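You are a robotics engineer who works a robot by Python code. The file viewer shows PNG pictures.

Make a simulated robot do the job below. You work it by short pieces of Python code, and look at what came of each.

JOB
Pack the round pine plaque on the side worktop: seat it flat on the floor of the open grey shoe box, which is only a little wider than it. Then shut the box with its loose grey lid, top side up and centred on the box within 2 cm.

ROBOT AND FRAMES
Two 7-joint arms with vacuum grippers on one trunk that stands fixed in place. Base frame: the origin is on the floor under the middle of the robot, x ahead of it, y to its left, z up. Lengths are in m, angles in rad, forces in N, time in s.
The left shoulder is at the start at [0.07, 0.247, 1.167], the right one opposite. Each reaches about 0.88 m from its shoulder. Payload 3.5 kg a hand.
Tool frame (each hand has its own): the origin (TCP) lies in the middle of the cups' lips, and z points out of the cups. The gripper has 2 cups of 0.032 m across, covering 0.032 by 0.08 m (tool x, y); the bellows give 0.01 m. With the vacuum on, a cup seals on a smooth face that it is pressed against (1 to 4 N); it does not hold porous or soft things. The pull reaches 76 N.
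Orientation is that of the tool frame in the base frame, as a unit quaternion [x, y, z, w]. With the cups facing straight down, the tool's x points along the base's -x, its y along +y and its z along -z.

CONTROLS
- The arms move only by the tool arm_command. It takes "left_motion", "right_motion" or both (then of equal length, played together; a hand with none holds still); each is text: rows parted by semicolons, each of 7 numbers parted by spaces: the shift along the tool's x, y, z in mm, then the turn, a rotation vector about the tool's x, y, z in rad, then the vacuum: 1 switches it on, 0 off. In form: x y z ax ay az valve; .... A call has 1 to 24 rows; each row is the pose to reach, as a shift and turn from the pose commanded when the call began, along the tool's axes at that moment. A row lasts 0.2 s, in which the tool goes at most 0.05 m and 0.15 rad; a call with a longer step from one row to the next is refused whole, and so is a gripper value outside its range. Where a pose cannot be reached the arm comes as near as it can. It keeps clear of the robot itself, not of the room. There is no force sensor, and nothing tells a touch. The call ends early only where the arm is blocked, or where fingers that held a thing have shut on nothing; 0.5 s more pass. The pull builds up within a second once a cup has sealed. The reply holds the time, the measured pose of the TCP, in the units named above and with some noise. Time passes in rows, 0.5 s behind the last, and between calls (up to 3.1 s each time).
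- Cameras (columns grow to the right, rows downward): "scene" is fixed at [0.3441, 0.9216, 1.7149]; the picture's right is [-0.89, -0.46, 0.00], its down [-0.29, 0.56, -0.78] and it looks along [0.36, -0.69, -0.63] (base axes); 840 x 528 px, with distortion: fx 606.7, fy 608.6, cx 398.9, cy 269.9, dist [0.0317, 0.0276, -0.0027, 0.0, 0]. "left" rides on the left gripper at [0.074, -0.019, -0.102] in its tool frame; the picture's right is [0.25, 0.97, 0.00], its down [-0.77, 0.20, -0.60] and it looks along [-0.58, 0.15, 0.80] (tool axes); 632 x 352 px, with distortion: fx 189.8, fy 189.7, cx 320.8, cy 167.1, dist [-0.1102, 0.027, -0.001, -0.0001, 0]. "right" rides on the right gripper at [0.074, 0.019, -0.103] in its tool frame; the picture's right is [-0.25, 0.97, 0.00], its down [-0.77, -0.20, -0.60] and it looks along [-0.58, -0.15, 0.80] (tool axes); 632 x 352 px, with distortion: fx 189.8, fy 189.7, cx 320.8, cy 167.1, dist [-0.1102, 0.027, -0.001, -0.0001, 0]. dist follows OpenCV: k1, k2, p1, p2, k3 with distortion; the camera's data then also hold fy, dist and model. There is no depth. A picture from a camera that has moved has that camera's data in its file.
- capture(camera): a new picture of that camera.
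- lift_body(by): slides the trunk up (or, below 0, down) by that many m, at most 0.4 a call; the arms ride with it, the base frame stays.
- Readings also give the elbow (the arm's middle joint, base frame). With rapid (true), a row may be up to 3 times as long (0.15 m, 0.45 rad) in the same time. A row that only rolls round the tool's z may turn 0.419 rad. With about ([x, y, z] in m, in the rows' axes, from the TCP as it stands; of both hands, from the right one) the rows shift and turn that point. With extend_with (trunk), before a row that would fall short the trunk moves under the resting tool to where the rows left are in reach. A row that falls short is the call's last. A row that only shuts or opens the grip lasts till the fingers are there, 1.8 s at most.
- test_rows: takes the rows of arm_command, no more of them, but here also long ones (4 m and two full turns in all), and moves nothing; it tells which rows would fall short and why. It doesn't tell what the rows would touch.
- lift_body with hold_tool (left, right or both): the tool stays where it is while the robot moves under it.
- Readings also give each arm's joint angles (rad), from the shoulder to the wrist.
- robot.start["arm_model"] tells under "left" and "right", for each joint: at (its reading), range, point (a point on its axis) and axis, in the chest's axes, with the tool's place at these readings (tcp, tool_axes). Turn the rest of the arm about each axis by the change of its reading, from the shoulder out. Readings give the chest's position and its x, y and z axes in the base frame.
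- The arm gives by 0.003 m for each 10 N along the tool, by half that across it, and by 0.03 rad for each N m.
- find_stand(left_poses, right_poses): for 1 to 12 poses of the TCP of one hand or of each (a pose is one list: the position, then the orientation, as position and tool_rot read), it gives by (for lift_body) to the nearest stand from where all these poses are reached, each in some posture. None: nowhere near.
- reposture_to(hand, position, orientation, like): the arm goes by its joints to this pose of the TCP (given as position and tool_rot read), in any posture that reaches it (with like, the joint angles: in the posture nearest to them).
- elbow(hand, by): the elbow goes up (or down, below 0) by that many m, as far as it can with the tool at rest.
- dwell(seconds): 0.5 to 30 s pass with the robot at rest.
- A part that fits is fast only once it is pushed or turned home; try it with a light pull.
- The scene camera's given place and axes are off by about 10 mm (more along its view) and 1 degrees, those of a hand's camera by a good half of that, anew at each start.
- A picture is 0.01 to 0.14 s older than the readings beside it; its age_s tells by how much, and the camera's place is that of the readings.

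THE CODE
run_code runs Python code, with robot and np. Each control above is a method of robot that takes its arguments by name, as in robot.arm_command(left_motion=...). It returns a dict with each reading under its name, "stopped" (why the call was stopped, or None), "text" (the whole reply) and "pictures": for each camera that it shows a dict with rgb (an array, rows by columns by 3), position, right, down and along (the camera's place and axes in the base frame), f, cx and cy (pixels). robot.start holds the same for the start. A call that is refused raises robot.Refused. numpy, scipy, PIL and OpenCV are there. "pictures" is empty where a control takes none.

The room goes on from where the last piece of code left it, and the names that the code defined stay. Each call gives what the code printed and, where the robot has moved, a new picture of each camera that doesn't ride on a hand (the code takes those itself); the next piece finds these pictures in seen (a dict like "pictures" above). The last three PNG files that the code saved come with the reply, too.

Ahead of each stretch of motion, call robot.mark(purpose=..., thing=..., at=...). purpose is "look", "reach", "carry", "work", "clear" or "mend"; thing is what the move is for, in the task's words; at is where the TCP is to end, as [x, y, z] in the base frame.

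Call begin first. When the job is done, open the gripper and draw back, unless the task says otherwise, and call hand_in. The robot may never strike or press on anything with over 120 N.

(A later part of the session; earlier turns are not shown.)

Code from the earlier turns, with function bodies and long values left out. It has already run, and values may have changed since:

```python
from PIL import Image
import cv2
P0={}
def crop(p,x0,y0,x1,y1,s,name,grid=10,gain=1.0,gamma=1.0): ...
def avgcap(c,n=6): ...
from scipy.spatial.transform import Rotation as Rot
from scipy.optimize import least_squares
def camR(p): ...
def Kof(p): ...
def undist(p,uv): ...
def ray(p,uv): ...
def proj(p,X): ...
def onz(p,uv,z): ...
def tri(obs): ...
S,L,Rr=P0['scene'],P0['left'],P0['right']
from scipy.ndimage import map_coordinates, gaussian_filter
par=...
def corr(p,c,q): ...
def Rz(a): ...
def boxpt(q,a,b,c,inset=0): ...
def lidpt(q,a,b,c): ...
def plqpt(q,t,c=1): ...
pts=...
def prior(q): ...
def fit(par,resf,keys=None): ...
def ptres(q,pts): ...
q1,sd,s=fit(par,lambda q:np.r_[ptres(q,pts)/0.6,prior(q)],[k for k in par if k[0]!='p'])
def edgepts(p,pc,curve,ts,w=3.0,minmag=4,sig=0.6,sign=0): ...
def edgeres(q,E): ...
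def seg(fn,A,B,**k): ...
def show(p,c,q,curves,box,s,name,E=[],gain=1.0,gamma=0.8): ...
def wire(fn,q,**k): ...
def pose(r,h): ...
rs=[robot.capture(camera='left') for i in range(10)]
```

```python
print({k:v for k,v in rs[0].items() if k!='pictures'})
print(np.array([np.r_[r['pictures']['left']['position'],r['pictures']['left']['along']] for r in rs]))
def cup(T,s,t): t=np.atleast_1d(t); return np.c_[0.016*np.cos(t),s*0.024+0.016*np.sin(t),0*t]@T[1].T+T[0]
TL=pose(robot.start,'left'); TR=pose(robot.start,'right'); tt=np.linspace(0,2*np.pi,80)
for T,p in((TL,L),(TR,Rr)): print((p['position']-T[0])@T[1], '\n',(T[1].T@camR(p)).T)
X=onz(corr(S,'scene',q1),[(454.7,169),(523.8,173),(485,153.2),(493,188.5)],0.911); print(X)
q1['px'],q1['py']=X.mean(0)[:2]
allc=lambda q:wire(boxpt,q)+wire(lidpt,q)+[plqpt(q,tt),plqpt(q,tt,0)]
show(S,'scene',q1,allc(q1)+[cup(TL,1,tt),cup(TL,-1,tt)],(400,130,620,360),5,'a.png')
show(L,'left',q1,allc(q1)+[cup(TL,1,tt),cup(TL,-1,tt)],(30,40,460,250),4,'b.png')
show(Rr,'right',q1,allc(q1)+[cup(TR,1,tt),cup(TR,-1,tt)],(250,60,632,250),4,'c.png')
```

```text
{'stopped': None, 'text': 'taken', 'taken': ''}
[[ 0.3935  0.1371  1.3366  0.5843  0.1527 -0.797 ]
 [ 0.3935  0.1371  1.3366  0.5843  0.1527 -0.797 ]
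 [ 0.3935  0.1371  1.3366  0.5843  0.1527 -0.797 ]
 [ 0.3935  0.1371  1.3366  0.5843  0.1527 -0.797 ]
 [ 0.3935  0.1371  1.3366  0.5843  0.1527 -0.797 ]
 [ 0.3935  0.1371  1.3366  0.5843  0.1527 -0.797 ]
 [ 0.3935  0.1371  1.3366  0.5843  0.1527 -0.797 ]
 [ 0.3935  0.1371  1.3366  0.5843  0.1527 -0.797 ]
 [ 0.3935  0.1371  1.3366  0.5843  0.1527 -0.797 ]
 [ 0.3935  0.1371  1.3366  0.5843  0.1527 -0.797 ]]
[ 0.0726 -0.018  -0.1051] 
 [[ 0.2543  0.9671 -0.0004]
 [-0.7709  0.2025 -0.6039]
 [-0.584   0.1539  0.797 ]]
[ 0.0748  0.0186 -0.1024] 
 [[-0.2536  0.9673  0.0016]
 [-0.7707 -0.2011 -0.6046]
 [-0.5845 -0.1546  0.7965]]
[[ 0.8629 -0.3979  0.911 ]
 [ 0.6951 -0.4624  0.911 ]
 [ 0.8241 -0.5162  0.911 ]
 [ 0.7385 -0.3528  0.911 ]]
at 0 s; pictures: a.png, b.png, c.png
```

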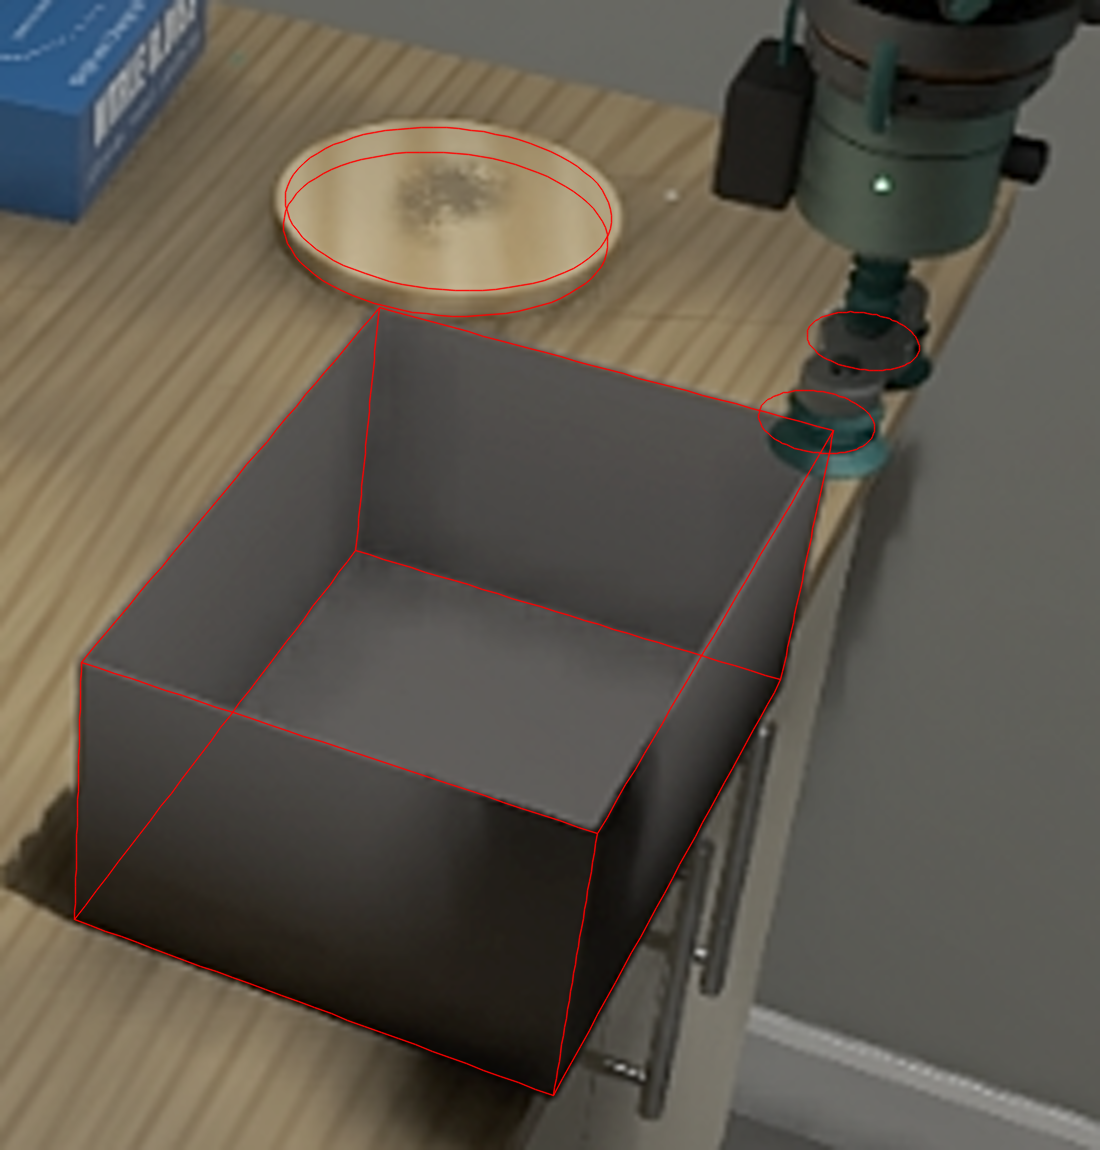

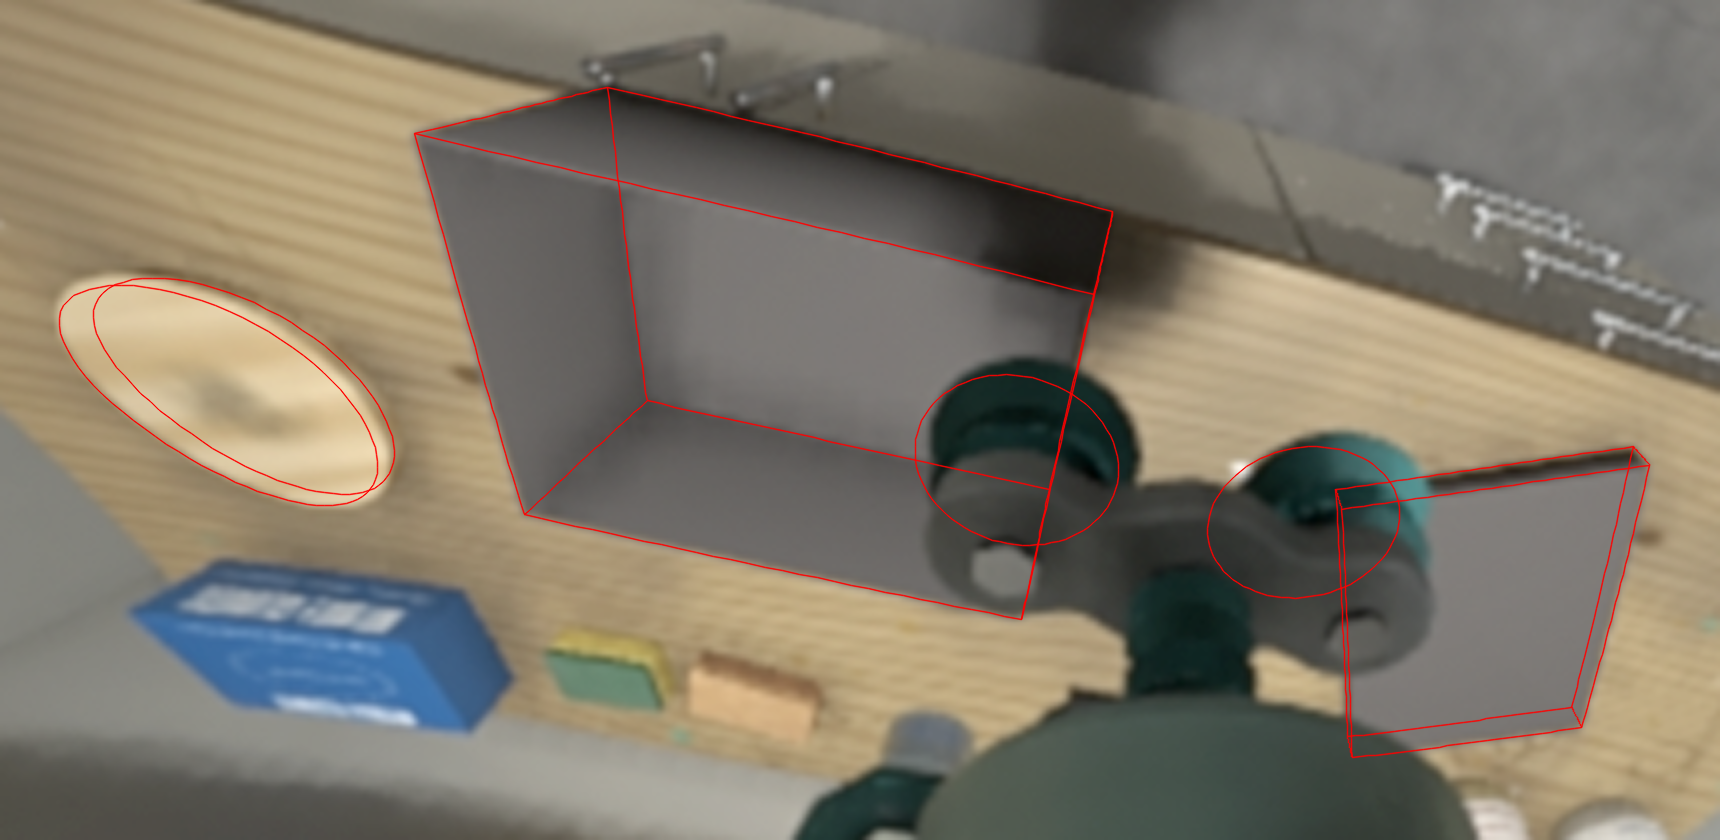

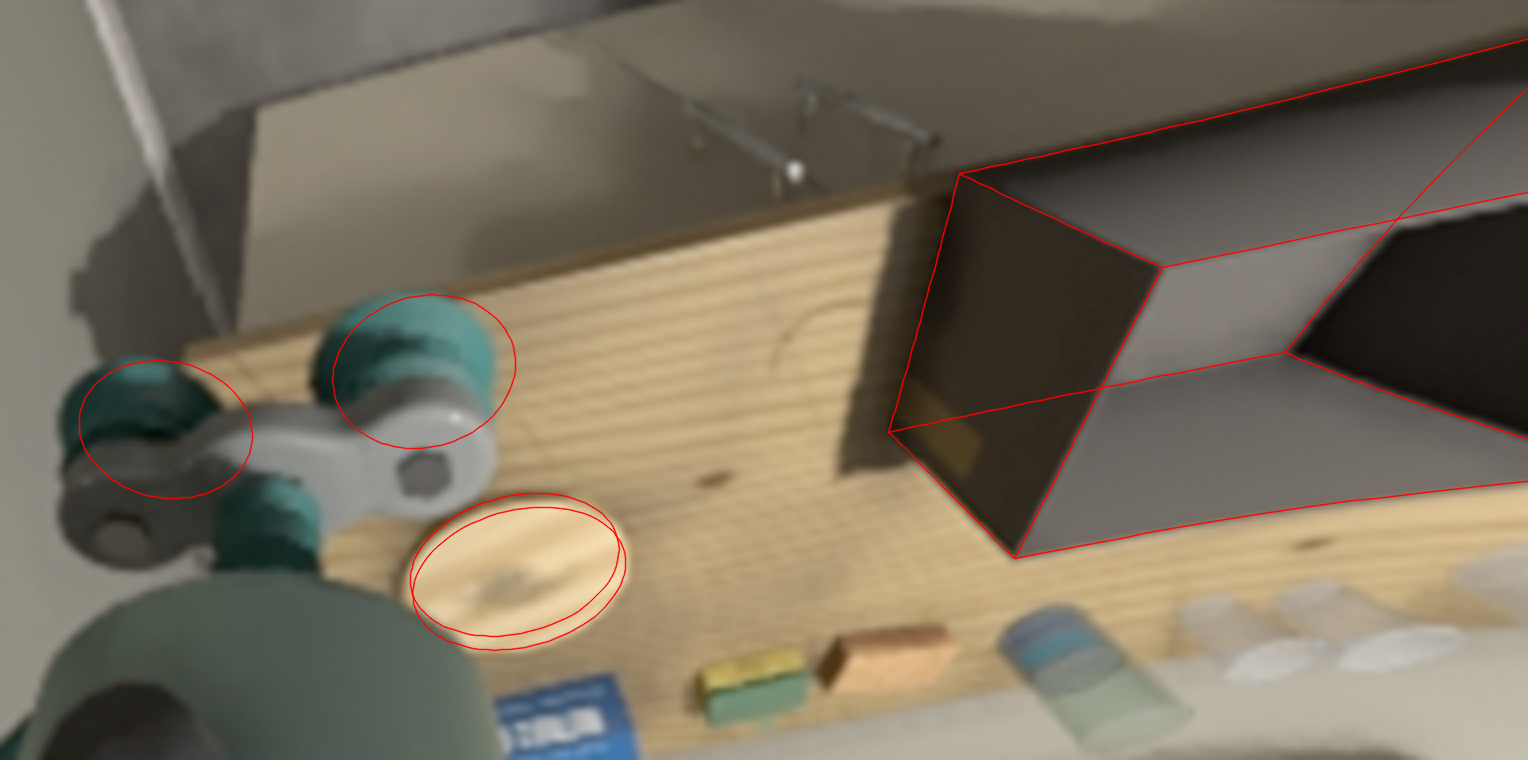

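```python
def orth(M): u,s,vt=np.linalg.svd(M); return u@vt
NOM={'left':(np.array([0.074,-0.0193,-0.1025]),orth(np.array([[0.2536,0.9673,0],[-0.7707,0.2021,-0.6043],[-0.5845,0.1532,0.7968]]).T)),
     'right':(np.array([0.074,0.0193,-0.1025]),orth(np.array([[-0.2536,0.9673,0],[-0.7707,-0.2021,-0.6043],[-0.5845,-0.1532,0.7968]]).T))}
def toolof(p,c):
    R=camR(p)@NOM[c][1].T; return p['position']-R@NOM[c][0],R
TLc=toolof(L,'left'); TRc=toolof(Rr,'right'); print(TLc,TRc)
crop(L,250,115,400,225,8,'a.png',gain=1.5,gamma=0.7)
crop(Rr,250,115,400,225,8,'b.png',gain=1.5,gamma=0.7)
crop(S,535,140,615,235,12,'c.png',gain=1.5,gamma=0.7)
```

```text
(array([0.4675, 0.1563, 1.2341]), array([[-1.    ,  0.0013, -0.0005],
       [ 0.0013,  1.    ,  0.0003],
       [ 0.0005,  0.0003, -1.    ]])) (array([ 0.3627, -0.5144,  1.1989]), array([[-1.    ,  0.    , -0.    ],
       [ 0.    ,  1.    ,  0.0003],
       [ 0.    ,  0.0003, -1.    ]]))
at 0 s; pictures: a.png, b.png, c.png
```

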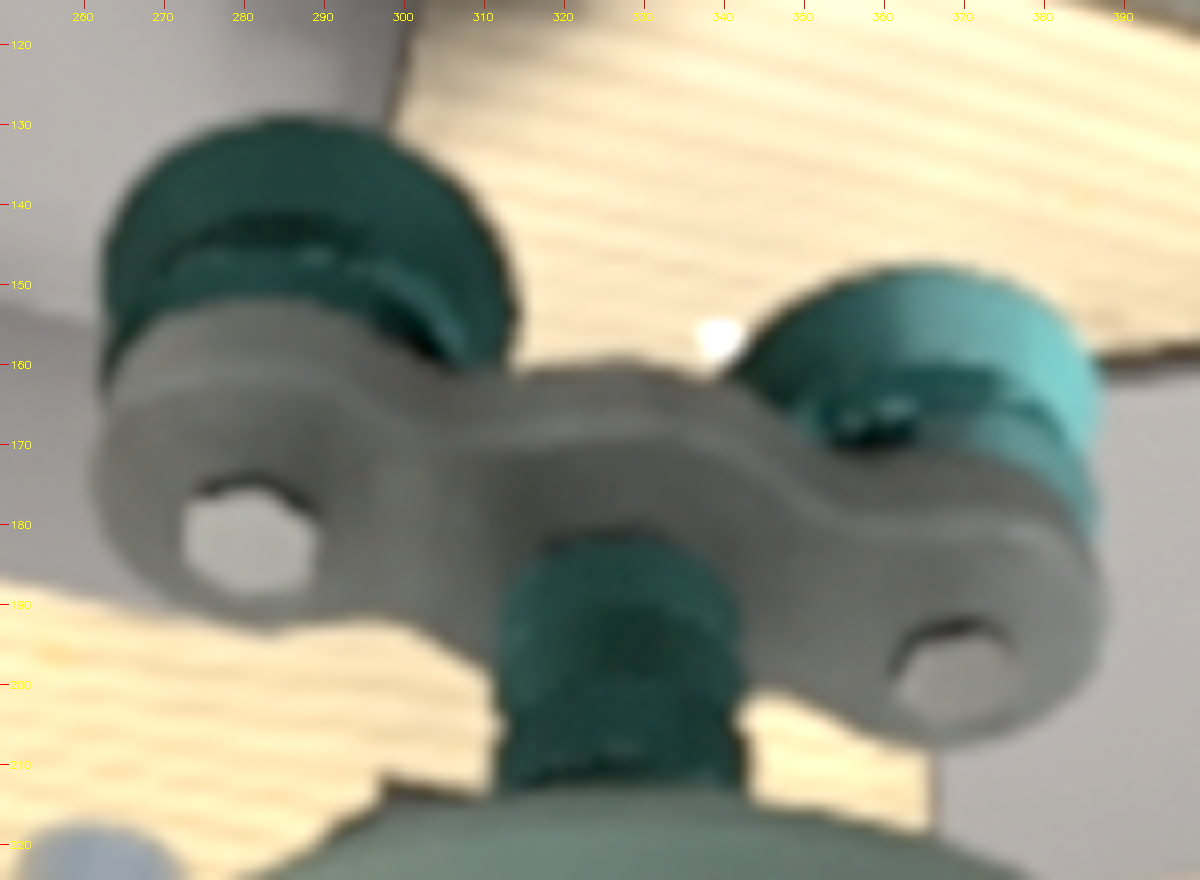

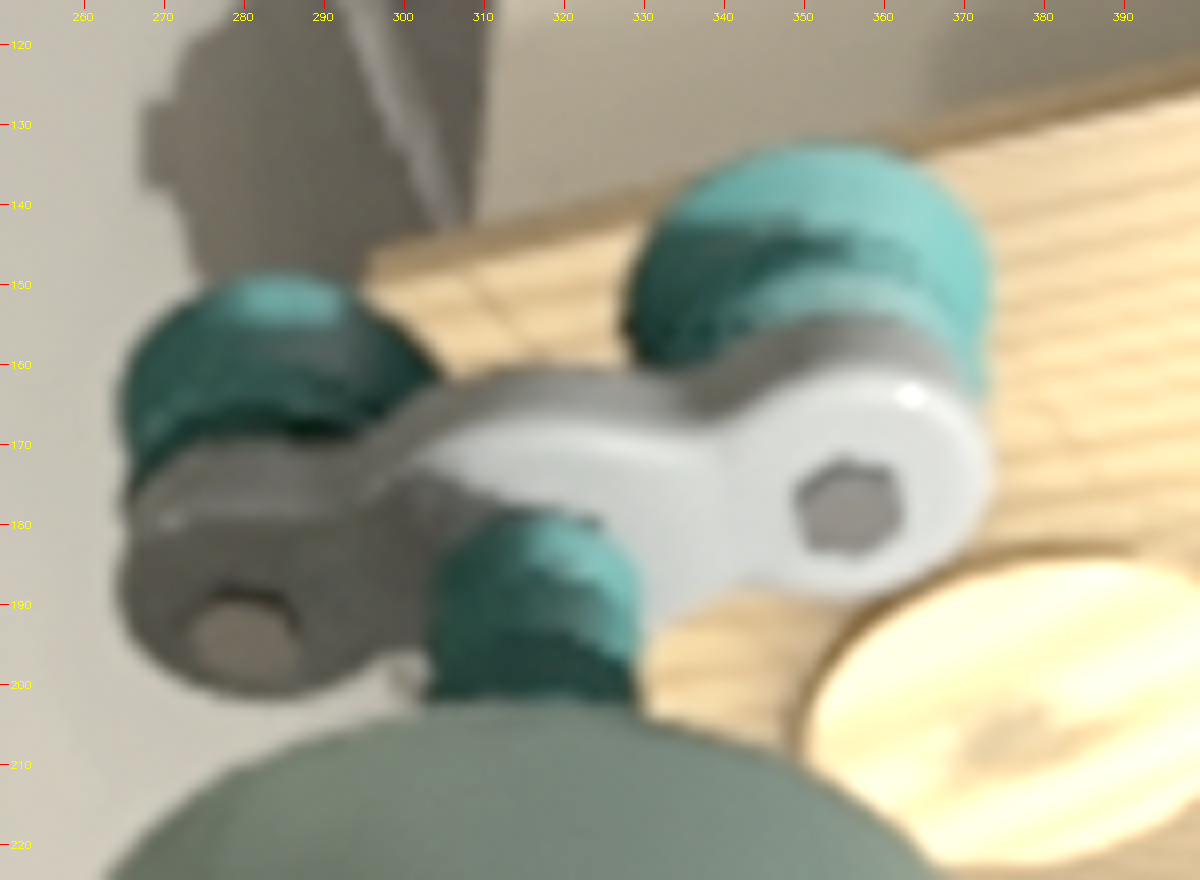

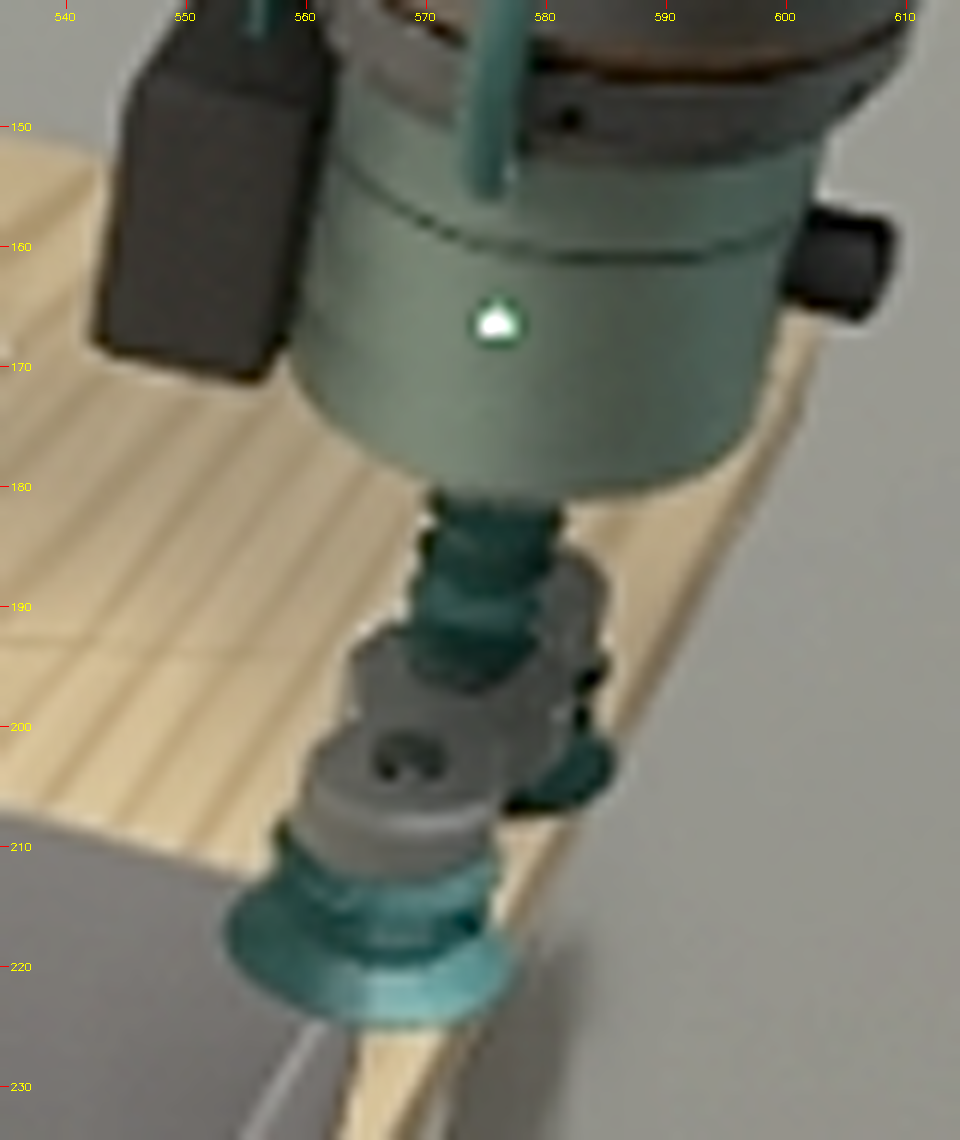

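```python
TLm=((TL[0]+TLc[0]+np.array([0.4649,0.1564,1.233]))/3,TLc[1])
def cupq(T,s): return lambda q,t: np.c_[q['cr']*np.cos(t),s*0.024+q['cr']*np.sin(t),0*t+q['cz']]@T[1].T+T[0]
def cupqS(s): return lambda q,t: cupq(TLm,s)(q,t)
man=[('left',L,cupq(TLc,-1),[(262.4,149),(266,138.5),(275,131),(286,128.9),(300,132.5),(310,142),(314.3,154)]),
('left',L,cupq(TLc,1),[(342,160),(352,150.5),(365,147.2),(378,150.5),(385,157),(387.5,165)]),
('right',Rr,cupq(TRc,-1),[(264.2,166),(267,157),(275,150.5),(285,148.6),(297,153),(304,160)]),
('right',Rr,cupq(TRc,1),[(327,155),(330,144),(340,135),(353,132.2),(366,136.5),(373.3,149)]),
('scene',S,cupqS(1),[(553.3,217),(557,222),(567,225),(574,223.5),(577.4,220)]),
('scene',S,cupqS(-1),[(585.8,203),(583,206.5),(578,207.3)])]
def nearres(q,man):
    r=[]; t=np.linspace(0,2*np.pi,721)
    for c,p,f,uv in man:
        a=proj(corr(p,c,q),f(q,t))
        for u in uv:
            i=min(np.linalg.norm(a-u,axis=1).argmin(),719); tg=a[i+1]-a[i]; tg/=np.linalg.norm(tg); r.append((a[i]-u)@[-tg[1],tg[0]])
    return np.array(r)
q1.update(cr=0.016,cz=0.0,pr=0.09)
manp=[('scene',S,plqpt,[(454.7,169),(523.8,173),(485,153.2),(493,188.5)]),('left',L,plqpt,[(43.7,118),(60,107.8),(127,155),(112,166.3),(100,121),(70,149.5)]),('right',Rr,plqpt,[(385,184.3),(407.3,199),(374,222.8),(350.6,208)])]
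def prior2(q): return np.r_[prior(q),(q['cr']-0.016)/0.0003,(q['cz']+0.0003)/0.0005]
q2,sd,s=fit(q1,lambda q:np.r_[ptres(q,pts)/0.6,nearres(q,man+manp)/0.6,prior2(q)])
def trange(c,p,f,uv,q):
    t=np.linspace(0,2*np.pi,721); a=proj(corr(p,c,q),f(q,t)); ts=np.unwrap([t[np.linalg.norm(a-u,axis=1).argmin()] for u in uv]); return ts.min(),ts.max()
def mkE(q,spec):
    E=[]
    for c,p,f,(t0,t1),n,sg,*kw in spec:
        ts,uv=edgepts(p,corr(p,c,q),lambda t:f(q,t),np.linspace(t0,t1,n),**{'w':2.0,**(kw[0] if kw else {})}); E.append((c,p,f,ts,uv,sg))
    return E
B=lambda A,Bb,**k:seg(boxpt,A,Bb,**k); LD=lambda A,Bb:seg(lidpt,A,Bb)
sg=0.5
spec0=[(c,p,f,trange(c,p,f,uv,q2),10 if c!='scene' else 5,sg if c!='scene' else 1.0) for c,p,f,uv in man]
specbox=[('scene',S,B((1,-1,1),(1,1,1)),(0.05,0.95),10,sg),('scene',S,B((1,-1,1),(-1,-1,1)),(0.25,0.8),8,sg),
('scene',S,B((1,1,0),(1,1,1)),(0.55,0.92),4,sg),('scene',S,B((1,1,0),(-1,1,0)),(0.1,0.7),6,sg),('scene',S,B((-1,1,0),(-1,-1,0)),(0.2,0.4),3,sg),('scene',S,B((-1,-1,0),(-1,-1,1)),(0.1,0.7),4,sg),
('left',L,B((-1,-1,1),(1,-1,1)),(0.05,0.95),10,sg),('left',L,B((1,-1,1),(1,1,1)),(0.05,0.75),10,sg),('left',L,B((-1,-1,0),(-1,-1,1)),(0.35,0.92),5,sg),('left',L,B((-1,-1,0),(-1,1,0)),(0.35,0.92),5,1.0),
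('right',Rr,B((1,-1,1),(1,1,1)),(0.03,0.7),10,sg),('right',Rr,B((1,-1,0),(1,-1,1)),(0.35,0.92),5,sg),('right',Rr,B((-1,-1,1),(1,-1,1)),(0.05,0.92),8,sg),('right',Rr,B((-1,-1,0),(-1,-1,1)),(0.4,0.92),5,sg)]
speclid=[('scene',S,LD((1,1,1),(1,-1,1)),(0.05,0.95),10,sg),('scene',S,LD((1,1,1),(-1,1,1)),(0.05,0.95),10,sg),('scene',S,LD((-1,1,1),(-1,-1,1)),(0.05,0.95),10,sg),
('left',L,LD((-1,1,1),(-1,-1,1)),(0.05,0.95),8,sg),('left',L,LD((-1,1,1),(1,1,1)),(0.05,0.6),6,sg),('left',L,LD((-1,-1,1),(1,-1,1)),(0.1,0.65),6,sg)]
specplq=[('scene',S,plqpt,(0,2*np.pi),30,sg),('left',L,plqpt,(0,2*np.pi),30,sg),('right',Rr,plqpt,(0,1.5*np.pi),24,sg)]
for it in range(2):
    E0=mkE(q2,spec0+specbox+speclid+specplq)
    q2,sd,s=fit(q2,lambda q:np.r_[ptres(q,pts)/0.8,edgeres(q,E0),prior2(q)])
for k in sd: print(k,round(q2[k],4),round(sd[k],4))
for e in E0: r=edgeres(q2,[e])*e[5]; print(e[0],len(r),r.mean().round(2),r.std().round(2))
show(S,'scene',q2,allc(q2)+[cupqS(1)(q2,tt),cupqS(-1)(q2,tt)],(400,130,620,360),5,'a.png',E0)
show(L,'left',q2,allc(q2)+[cup(TLc,1,tt),cup(TLc,-1,tt)],(30,40,460,250),4,'b.png',E0)
show(Rr,'right',q2,allc(q2)+[cup(TRc,1,tt),cup(TRc,-1,tt)],(250,60,632,250),4,'c.png',E0)
```

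```text
zt 0.8987 0.0018
bx 0.6188 0.0013
by -0.008 0.0009
byaw -0.0191 0.0027
bw 0.1991 0.0008
bl 0.2792 0.0012
bh 0.1286 0.001
lx 0.7585 0.0018
ly 0.4788 0.0022
lyaw -1.1414 0.0031
lw 0.2107 0.0011
ll 0.2911 0.0017
lh 0.0242 0.0012
px 0.7812 0.0026
py -0.4368 0.0016
pr 0.09 0.0004
ph 0.0147 0.0013
scene0 -0.0011 0.0021
scene1 -0.0033 0.0019
scene2 0.0074 0.0045
scene3 -0.004 0.002
scene4 0.0032 0.0026
scene5 -0.0003 0.0023
left0 -0.0021 0.0003
left1 0.0031 0.0004
left2 0.0083 0.0006
left3 0.0024 0.0021
left4 -0.0116 0.0022
left5 0.0015 0.002
right0 0.0039 0.0005
right1 0.0022 0.0005
right2 -0.0084 0.0007
right3 -0.0097 0.0031
right4 -0.009 0.0031
right5 0.0161 0.0013
cr 0.0162 0.0001
cz -0.0003 0.0005
left 10 0.03 0.16
left 10 -0.02 0.12
right 10 0.07 0.17
right 10 -0.04 0.46
scene 5 0.27 0.42
scene 5 0.03 0.07
scene 10 -0.21 0.45
scene 8 -0.1 0.24
scene 4 -0.11 0.08
scene 6 -0.13 0.07
scene 3 -0.39 0.08
scene 4 -0.36 0.25
left 10 -0.13 0.34
left 10 0.05 0.13
left 5 0.3 0.18
left 5 0.02 0.17
right 10 -0.15 0.08
right 5 0.22 0.04
right 8 -0.22 0.13
right 5 0.15 0.16
scene 10 0.02 0.21
scene 10 -0.1 0.08
scene 10 -0.03 0.07
left 8 -0.12 0.17
left 6 -0.12 0.29
left 6 -0.09 0.24
scene 30 0.01 0.17
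left 30 -0.02 0.17
right 24 -0.07 0.24
at 0 s; pictures: a.png, b.png, c.png
```

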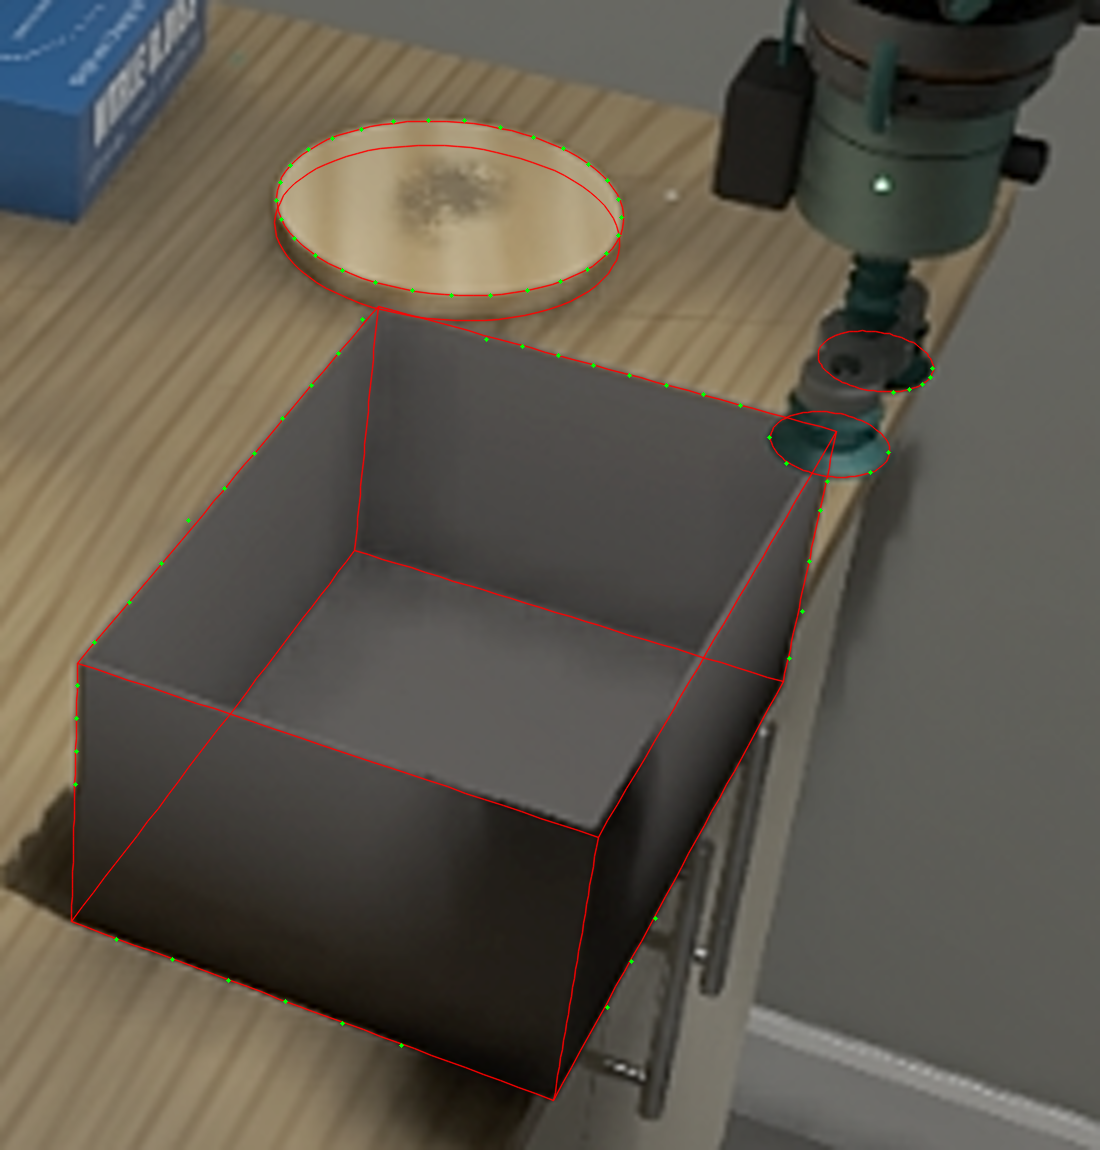

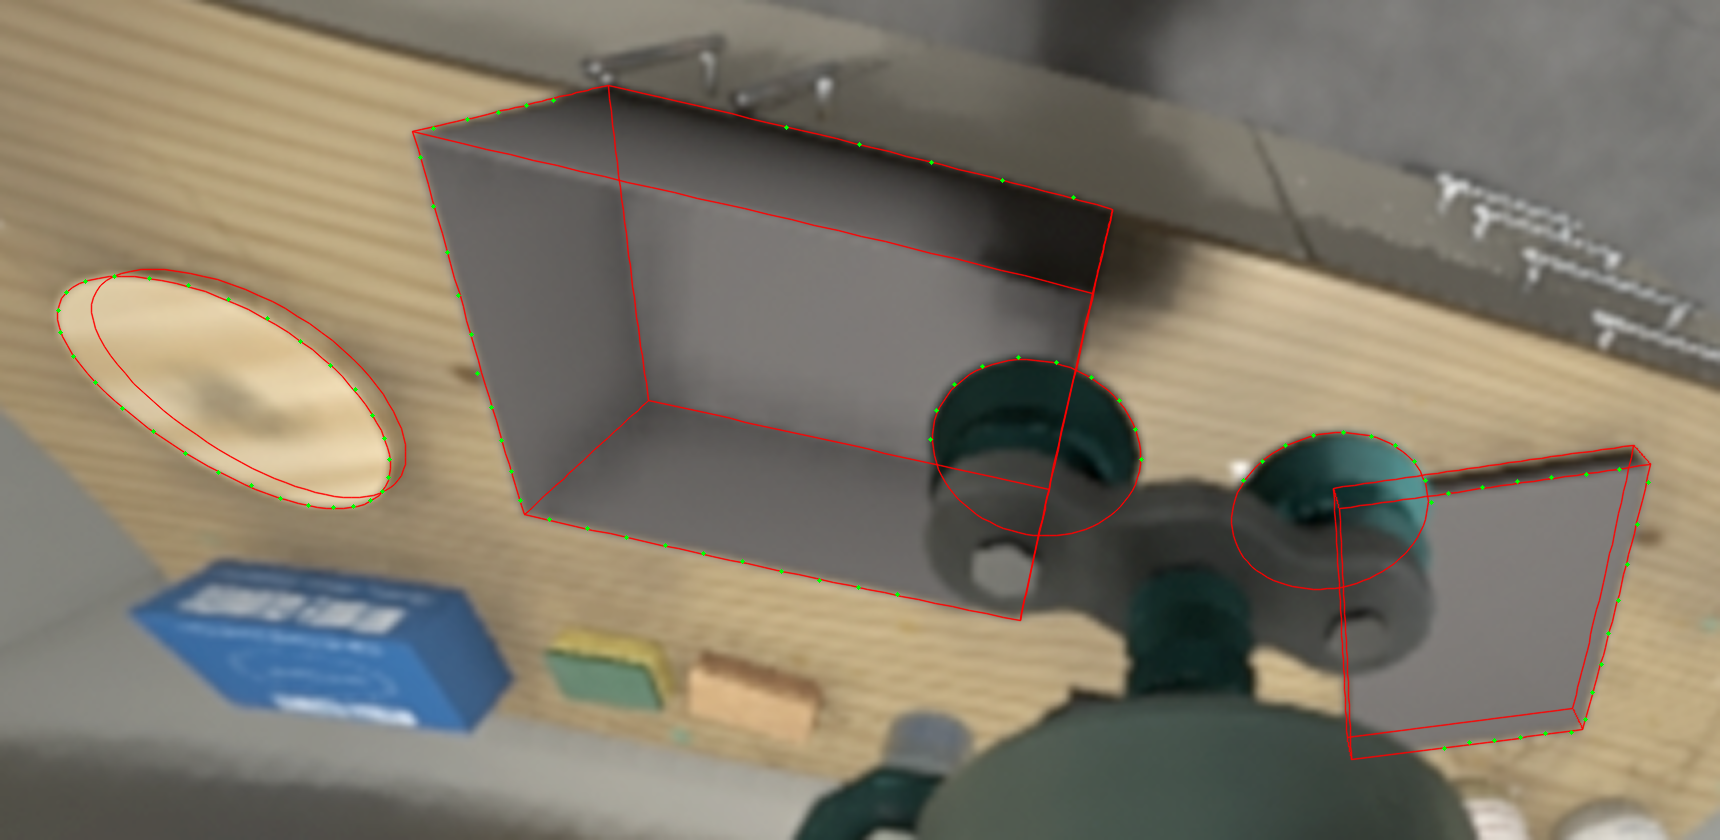

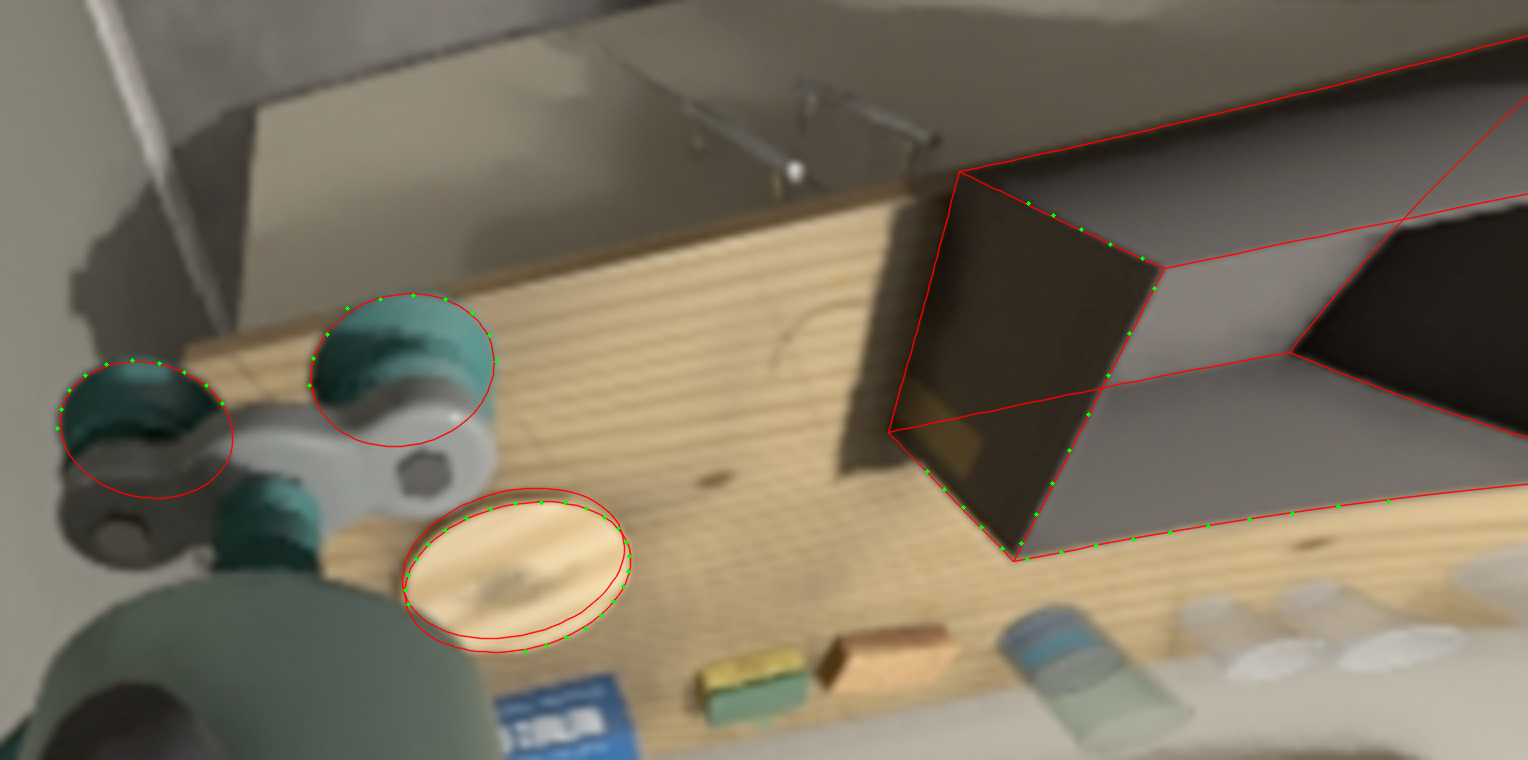

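```python
def rect(p,c,q,cx,cy,z,half,res=0.0004):
    n=int(2*half/res); g=(np.arange(n)+0.5)*res-half
    # image up = +x, image left = +y
    YY,XX=np.meshgrid(cy-g,cx-g); uv=proj(corr(p,c,q),np.c_[XX.ravel(),YY.ravel(),np.full(n*n,z)]).astype(np.float32).reshape(n,n,2)
    im=cv2.remap(p['rgb'],uv[...,0],uv[...,1],cv2.INTER_CUBIC); im=np.ascontiguousarray(im)
    for a in np.arange(-0.2,0.201,0.02):
        for b in np.arange(-0.2,0.201,0.02):
            cv2.circle(im,(int((half-b)/res),int((half-a)/res)),3 if abs(a)+abs(b)<1e-6 else 1,(255,0,0),-1)
    return im
z=q2['zt']+q2['ph']
Image.fromarray(np.hstack([rect(p,c,q2,q2['px'],q2['py'],z,0.11) for p,c in((S,'scene'),(L,'left'),(Rr,'right'))])).save('a.png')
Sc,Lc,Rc=corr(S,'scene',q2),corr(L,'left',q2),corr(Rr,'right',q2)
print('wall foot',onz(Sc,[(200,286),(300,202),(370,147)],q2['zt']))
print('side wall foot',onz(Sc,[(450,132),(540,151)],q2['zt']))
print('front edge',onz(Sc,[(420,518),(495,362)],q2['zt']))
xw=onz(Sc,[(200,286),(300,202)],q2['zt'])[:,0].mean()
d=ray(Sc,(126,96))[0]; X=Sc['position']+d*(xw-Sc['position'][0])/d[0]; print('shelf back',X, 'front',onz(Sc,[(227,124),(430,0)],X[2]))
print('hardener',onz(Sc,[(100,468),(143,432)],q2['zt']),'cup',onz(Sc,[(185,374)],q2['zt']),'gloves',onz(Sc,[(415,173),(441,140)],q2['zt']))
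def Rdown(yaw): return Rz(yaw)@np.diag([-1.,1,-1])
def P7(p,yaw): return [float(v) for v in list(p)+list(Rot.from_matrix(Rdown(yaw)).as_quat())]
for yaw in (0,0.5,1.0,1.57,-0.5,-1.0,-1.57):
    print(yaw,robot.find_stand(right_poses=[P7((0.75,-0.42,0.91),yaw),P7((0.75,-0.42,1.08),yaw)])['text'],'|',robot.find_stand(right_poses=[P7((0.6,-0.0,0.915),yaw),P7((0.6,0,1.08),yaw)])['text'])
for yaw in (0,0.43,-1.14):
    print(yaw,robot.find_stand(left_poses=[P7((0.7585,0.479,0.92),yaw),P7((0.7585,0.479,1.0),yaw),P7((0.62,0,1.08),yaw+1.122),P7((0.62,0,1.03),yaw+1.122)])['text'])
```

```text
wall foot [[ 1.1471  0.2584  0.8987]
 [ 1.1472 -0.0999  0.8987]
 [ 1.1349 -0.4282  0.8987]]
side wall foot [[ 0.9717 -0.618   0.8987]
 [ 0.7016 -0.6267  0.8987]]
front edge [[0.527  0.5023 0.8987]
 [0.5358 0.1752 0.8987]]
shelf back [1.1472 0.2985 1.3178] front [[ 0.9478  0.3001  1.3178]
 [ 0.9495 -0.3968  1.3178]]
hardener [[0.9902 0.6505 0.8987]
 [0.982  0.5744 0.8987]] cup [[1.0082 0.4525 0.8987]] gloves [[ 0.9584 -0.3578  0.8987]
 [ 0.9744 -0.5599  0.8987]]
0 by: None | by: 0.0
0.5 by: None | by: 0.0
1.0 by: None | by: 0.0
1.57 by: None | by: 0.0
-0.5 by: None | by: 0.0
-1.0 by: None | by: 0.0
-1.57 by: None | by: 0.0
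0 by: None
0.43 by: None
-1.14 by: None
at 0 s; pictures: scene, a.png
```

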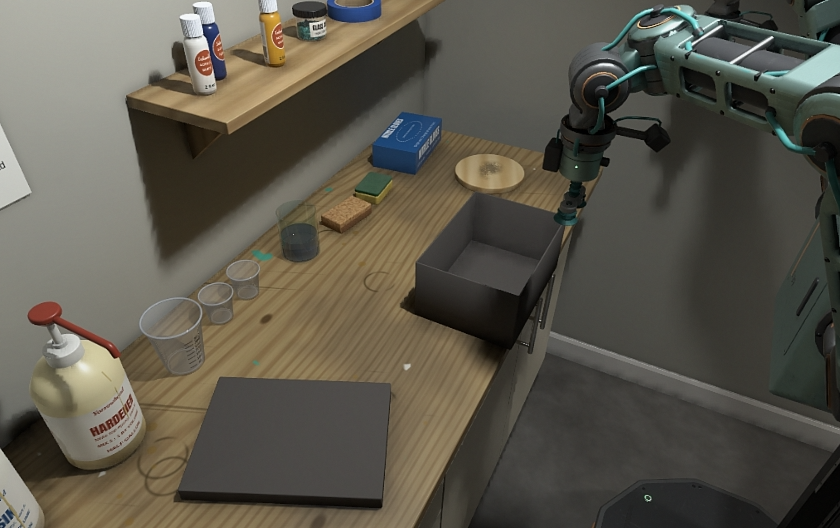

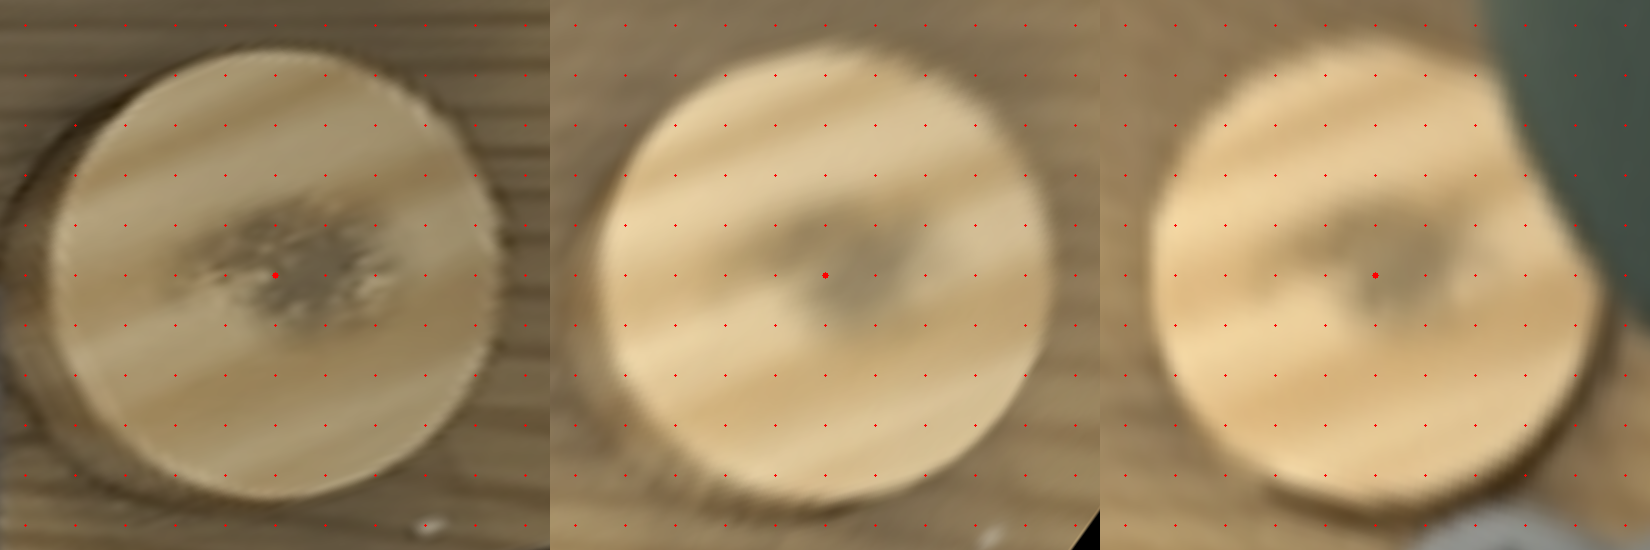

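```python
AM=robot.start['arm_model']
def fk(h,qj,chest=np.array([0,0,1.1677])):
    m=AM[h]; R=np.eye(3); t=np.zeros(3); P=[]
    for i in range(7):
        a=np.array(m['axis'][i]); a=a/np.linalg.norm(a); p=np.array(m['point'][i]); P.append(R@p+t+chest)
        Ri=Rot.from_rotvec(a*(qj[i]-m['at'][i])).as_matrix(); t=t+R@(p-Ri@p); R=R@Ri
    return R@np.array(m['tcp'])+t+chest,R@np.array(m['tool_axes']).T,np.array(P)
def ik(h,p,R,q0,chest=np.array([0,0,1.1677])):
    rg=np.array(AM[h]['range'])
    def f(x):
        a,b,_=fk(h,x,chest); return np.r_[(a-p)*1000,Rot.from_matrix(b@R.T).as_rotvec()*1000,(x-q0)*0.1]
    s=least_squares(f,np.clip(q0,rg[:,0]+1e-3,rg[:,1]-1e-3),bounds=(rg[:,0],rg[:,1])); return s.x,np.linalg.norm(s.fun[:3]),np.linalg.norm(s.fun[3:6])
pc=np.array([q2['px'],q2['py']]); sh=np.array([0.07,-0.2466]); u=(pc-sh)/np.linalg.norm(pc-sh); ya=np.arctan2(u[1],u[0]); print(np.linalg.norm(pc-sh),ya)
for off in (0.04,0.045,0.05,0.055,0.06,0.065):
    p=np.r_[pc-off*u,0.908]; x,e1,e2=ik('right',p,Rdown(ya),np.array(AM['right']['at']))
    print(off,p,robot.find_stand(right_poses=[P7(p,ya)])['text'],x.round(2),round(e1,2),round(e2,2))
lc=np.array([q2['lx'],q2['ly']]); ul=Rz(q2['lyaw'])[:2,1]; print(ul)
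for off in (0.03,0.04,0.05,0.06,0.07):
  for yaw in (q2['lyaw'],):
    p=np.r_[lc-off*ul,0.918]; x,e1,e2=ik('left',p,Rdown(yaw),np.array(AM['left']['at']))
    print(off,p,robot.find_stand(left_poses=[P7(p,yaw)])['text'],x.round(2),round(e1,2),round(e2,2))
crop(S,535,95,690,235,7,'a.png',gain=1.8,gamma=0.6)
print(proj(Sc,Lc['position']),proj(Sc,L['position']))
```

```text
0.7362089608720537 -0.26126831727029165
0.04 [ 0.7426 -0.4264  0.908 ] by: None [ 1.56  0.26  0.    0.18  0.   -1.38 -0.  ] 5.79 1.09
0.045 [ 0.7378 -0.4251  0.908 ] by: None [ 1.56  0.26  0.    0.18  0.   -1.38 -0.  ] 0.99 0.19
0.05 [ 0.7329 -0.4239  0.908 ] by: None [ 1.65  0.27 -0.07  0.36 -0.17 -1.28  0.15] 0.0 0.0
0.055 [ 0.7281 -0.4226  0.908 ] by: None [ 1.7   0.27 -0.12  0.46 -0.25 -1.22  0.22] 0.0 0.0
0.06 [ 0.7233 -0.4213  0.908 ] by: None [ 1.73  0.26 -0.16  0.53 -0.31 -1.18  0.27] 0.0 0.0
0.065 [ 0.7184 -0.42    0.908 ] by: None [ 1.76  0.25 -0.2   0.59 -0.36 -1.14  0.31] 0.0 0.0
[0.9092 0.4164]
0.03 [0.7312 0.4663 0.918 ] by: None [ 1.57  0.32 -0.    0.18  0.   -1.39 -1.46] 5.33 1.01
0.04 [0.7221 0.4621 0.918 ] by: None [ 1.68  0.31 -0.02  0.4   0.06 -1.28 -1.51] 0.0 0.0
0.05 [0.713 0.458 0.918] by: None [ 1.77  0.31 -0.01  0.58  0.12 -1.18 -1.56] 0.0 0.0
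0.06 [0.7039 0.4538 0.918 ] by: None [ 1.83  0.31 -0.    0.7   0.17 -1.11 -1.6 ] 0.0 0.0
0.07 [0.6948 0.4496 0.918 ] by: -0.1 [ 1.88  0.31  0.01  0.8   0.21 -1.06 -1.62] 0.0 0.0
[[637.5377 151.1172]] [[644.7068 149.1239]]
at 0 s; pictures: scene, a.png
```

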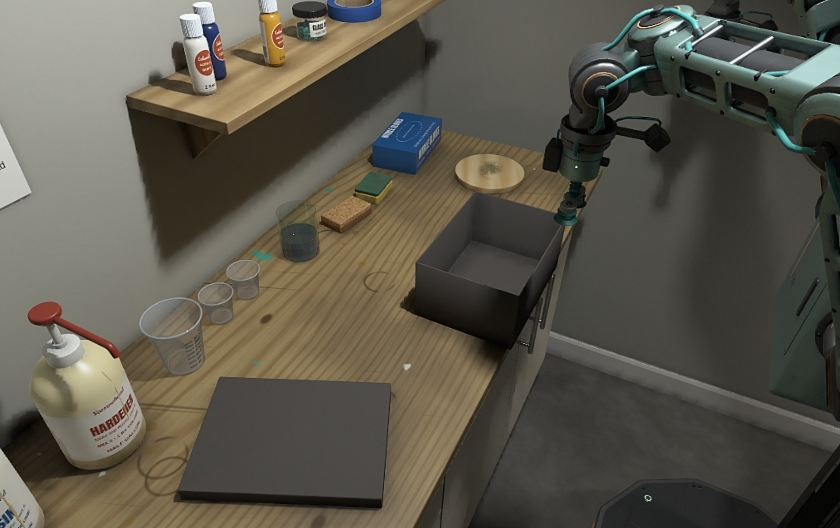

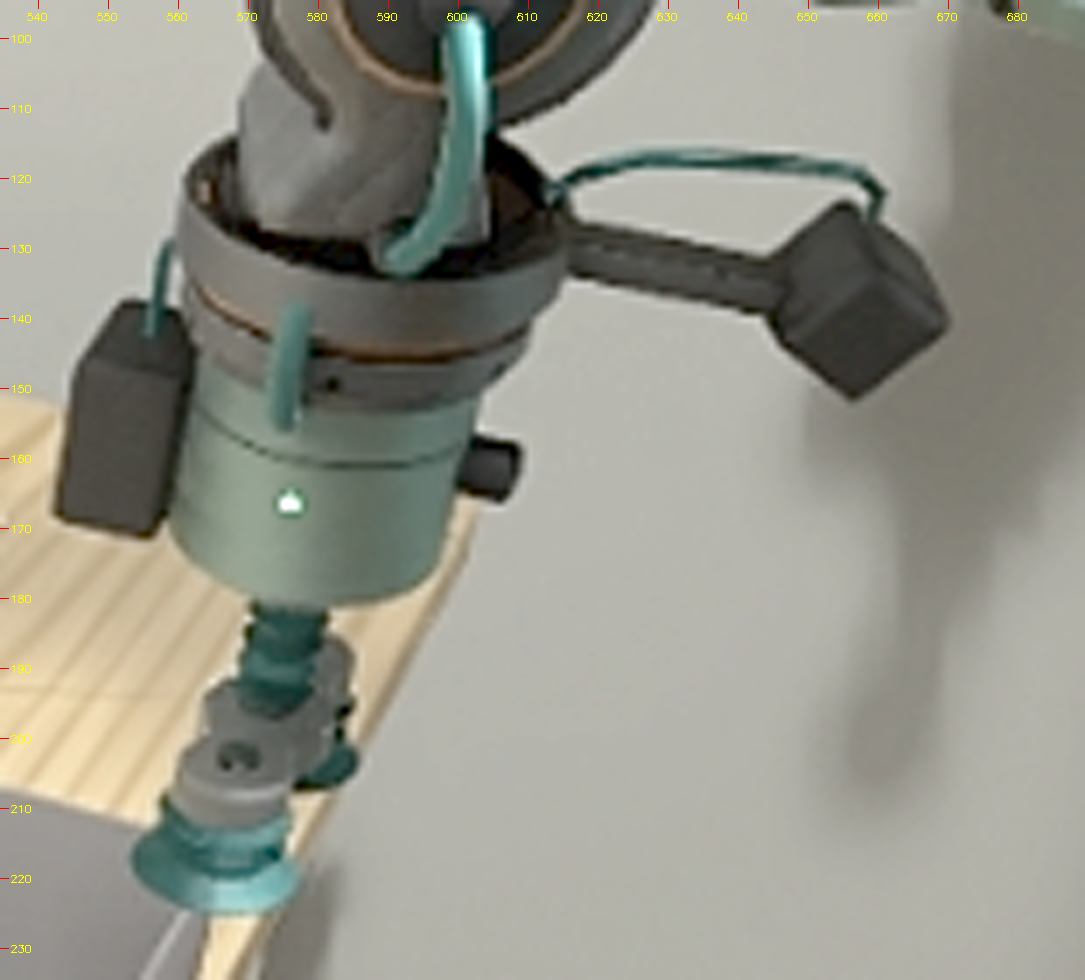

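```python
CMD={'left':(np.array([0.4655,0.1556,1.233]),Rdown(0)),'right':(np.array([0.3632,-0.5138,1.2000]),Rdown(0))}
def rowsto(h,poses,valve,base=None):
    p0,R0=base or CMD[h]; out=[]
    if np.isscalar(valve): valve=[valve]*len(poses)
    for (p,R),v in zip(poses,valve):
        d=R0.T@(np.array(p)-p0)*1000; w=Rot.from_matrix(R0.T@R).as_rotvec()
        out.append(' '.join(f'{x:.2f}' for x in d)+' '+' '.join(f'{x:.5f}' for x in w)+f' {int(v)}')
    return '; '.join(out)
for off in (0.05,0.055,0.06,0.065):
    g=pc-off*u
    r=robot.test_rows(right_motion=rowsto('right',[(np.r_[g-0.06*u,1.02],Rdown(ya)),(np.r_[g,0.95],Rdown(ya)),(np.r_[g,0.906],Rdown(ya))],0)); print(off,r['text'])
for off in (0.03,0.04,0.05,0.06):
    g=lc-off*ul
    r=robot.test_rows(left_motion=rowsto('left',[(np.r_[g-0.06*ul,1.02],Rdown(-1.14)),(np.r_[g,0.96],Rdown(-1.14)),(np.r_[g,0.916],Rdown(-1.14))],0)); print(off,r['text'])
```

```text
0.05 every row is in reach
0.055 every row is in reach
0.06 every row is in reach
0.065 every row is in reach
0.03 left hand would fall short: row 3 (row 3: the arm is stretched; short by 0.044 m and 0.0 rad; no clear posture reaches the last pose from here; it does with the tool turned by [0.227, -0.471, 0.0] rad about the base axes; with extend_with the robot looks for a place from which the rows are in reach)
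0.04 every row is in reach
0.05 every row is in reach
0.06 every row is in reach
at 0 s; pictures: scene
```

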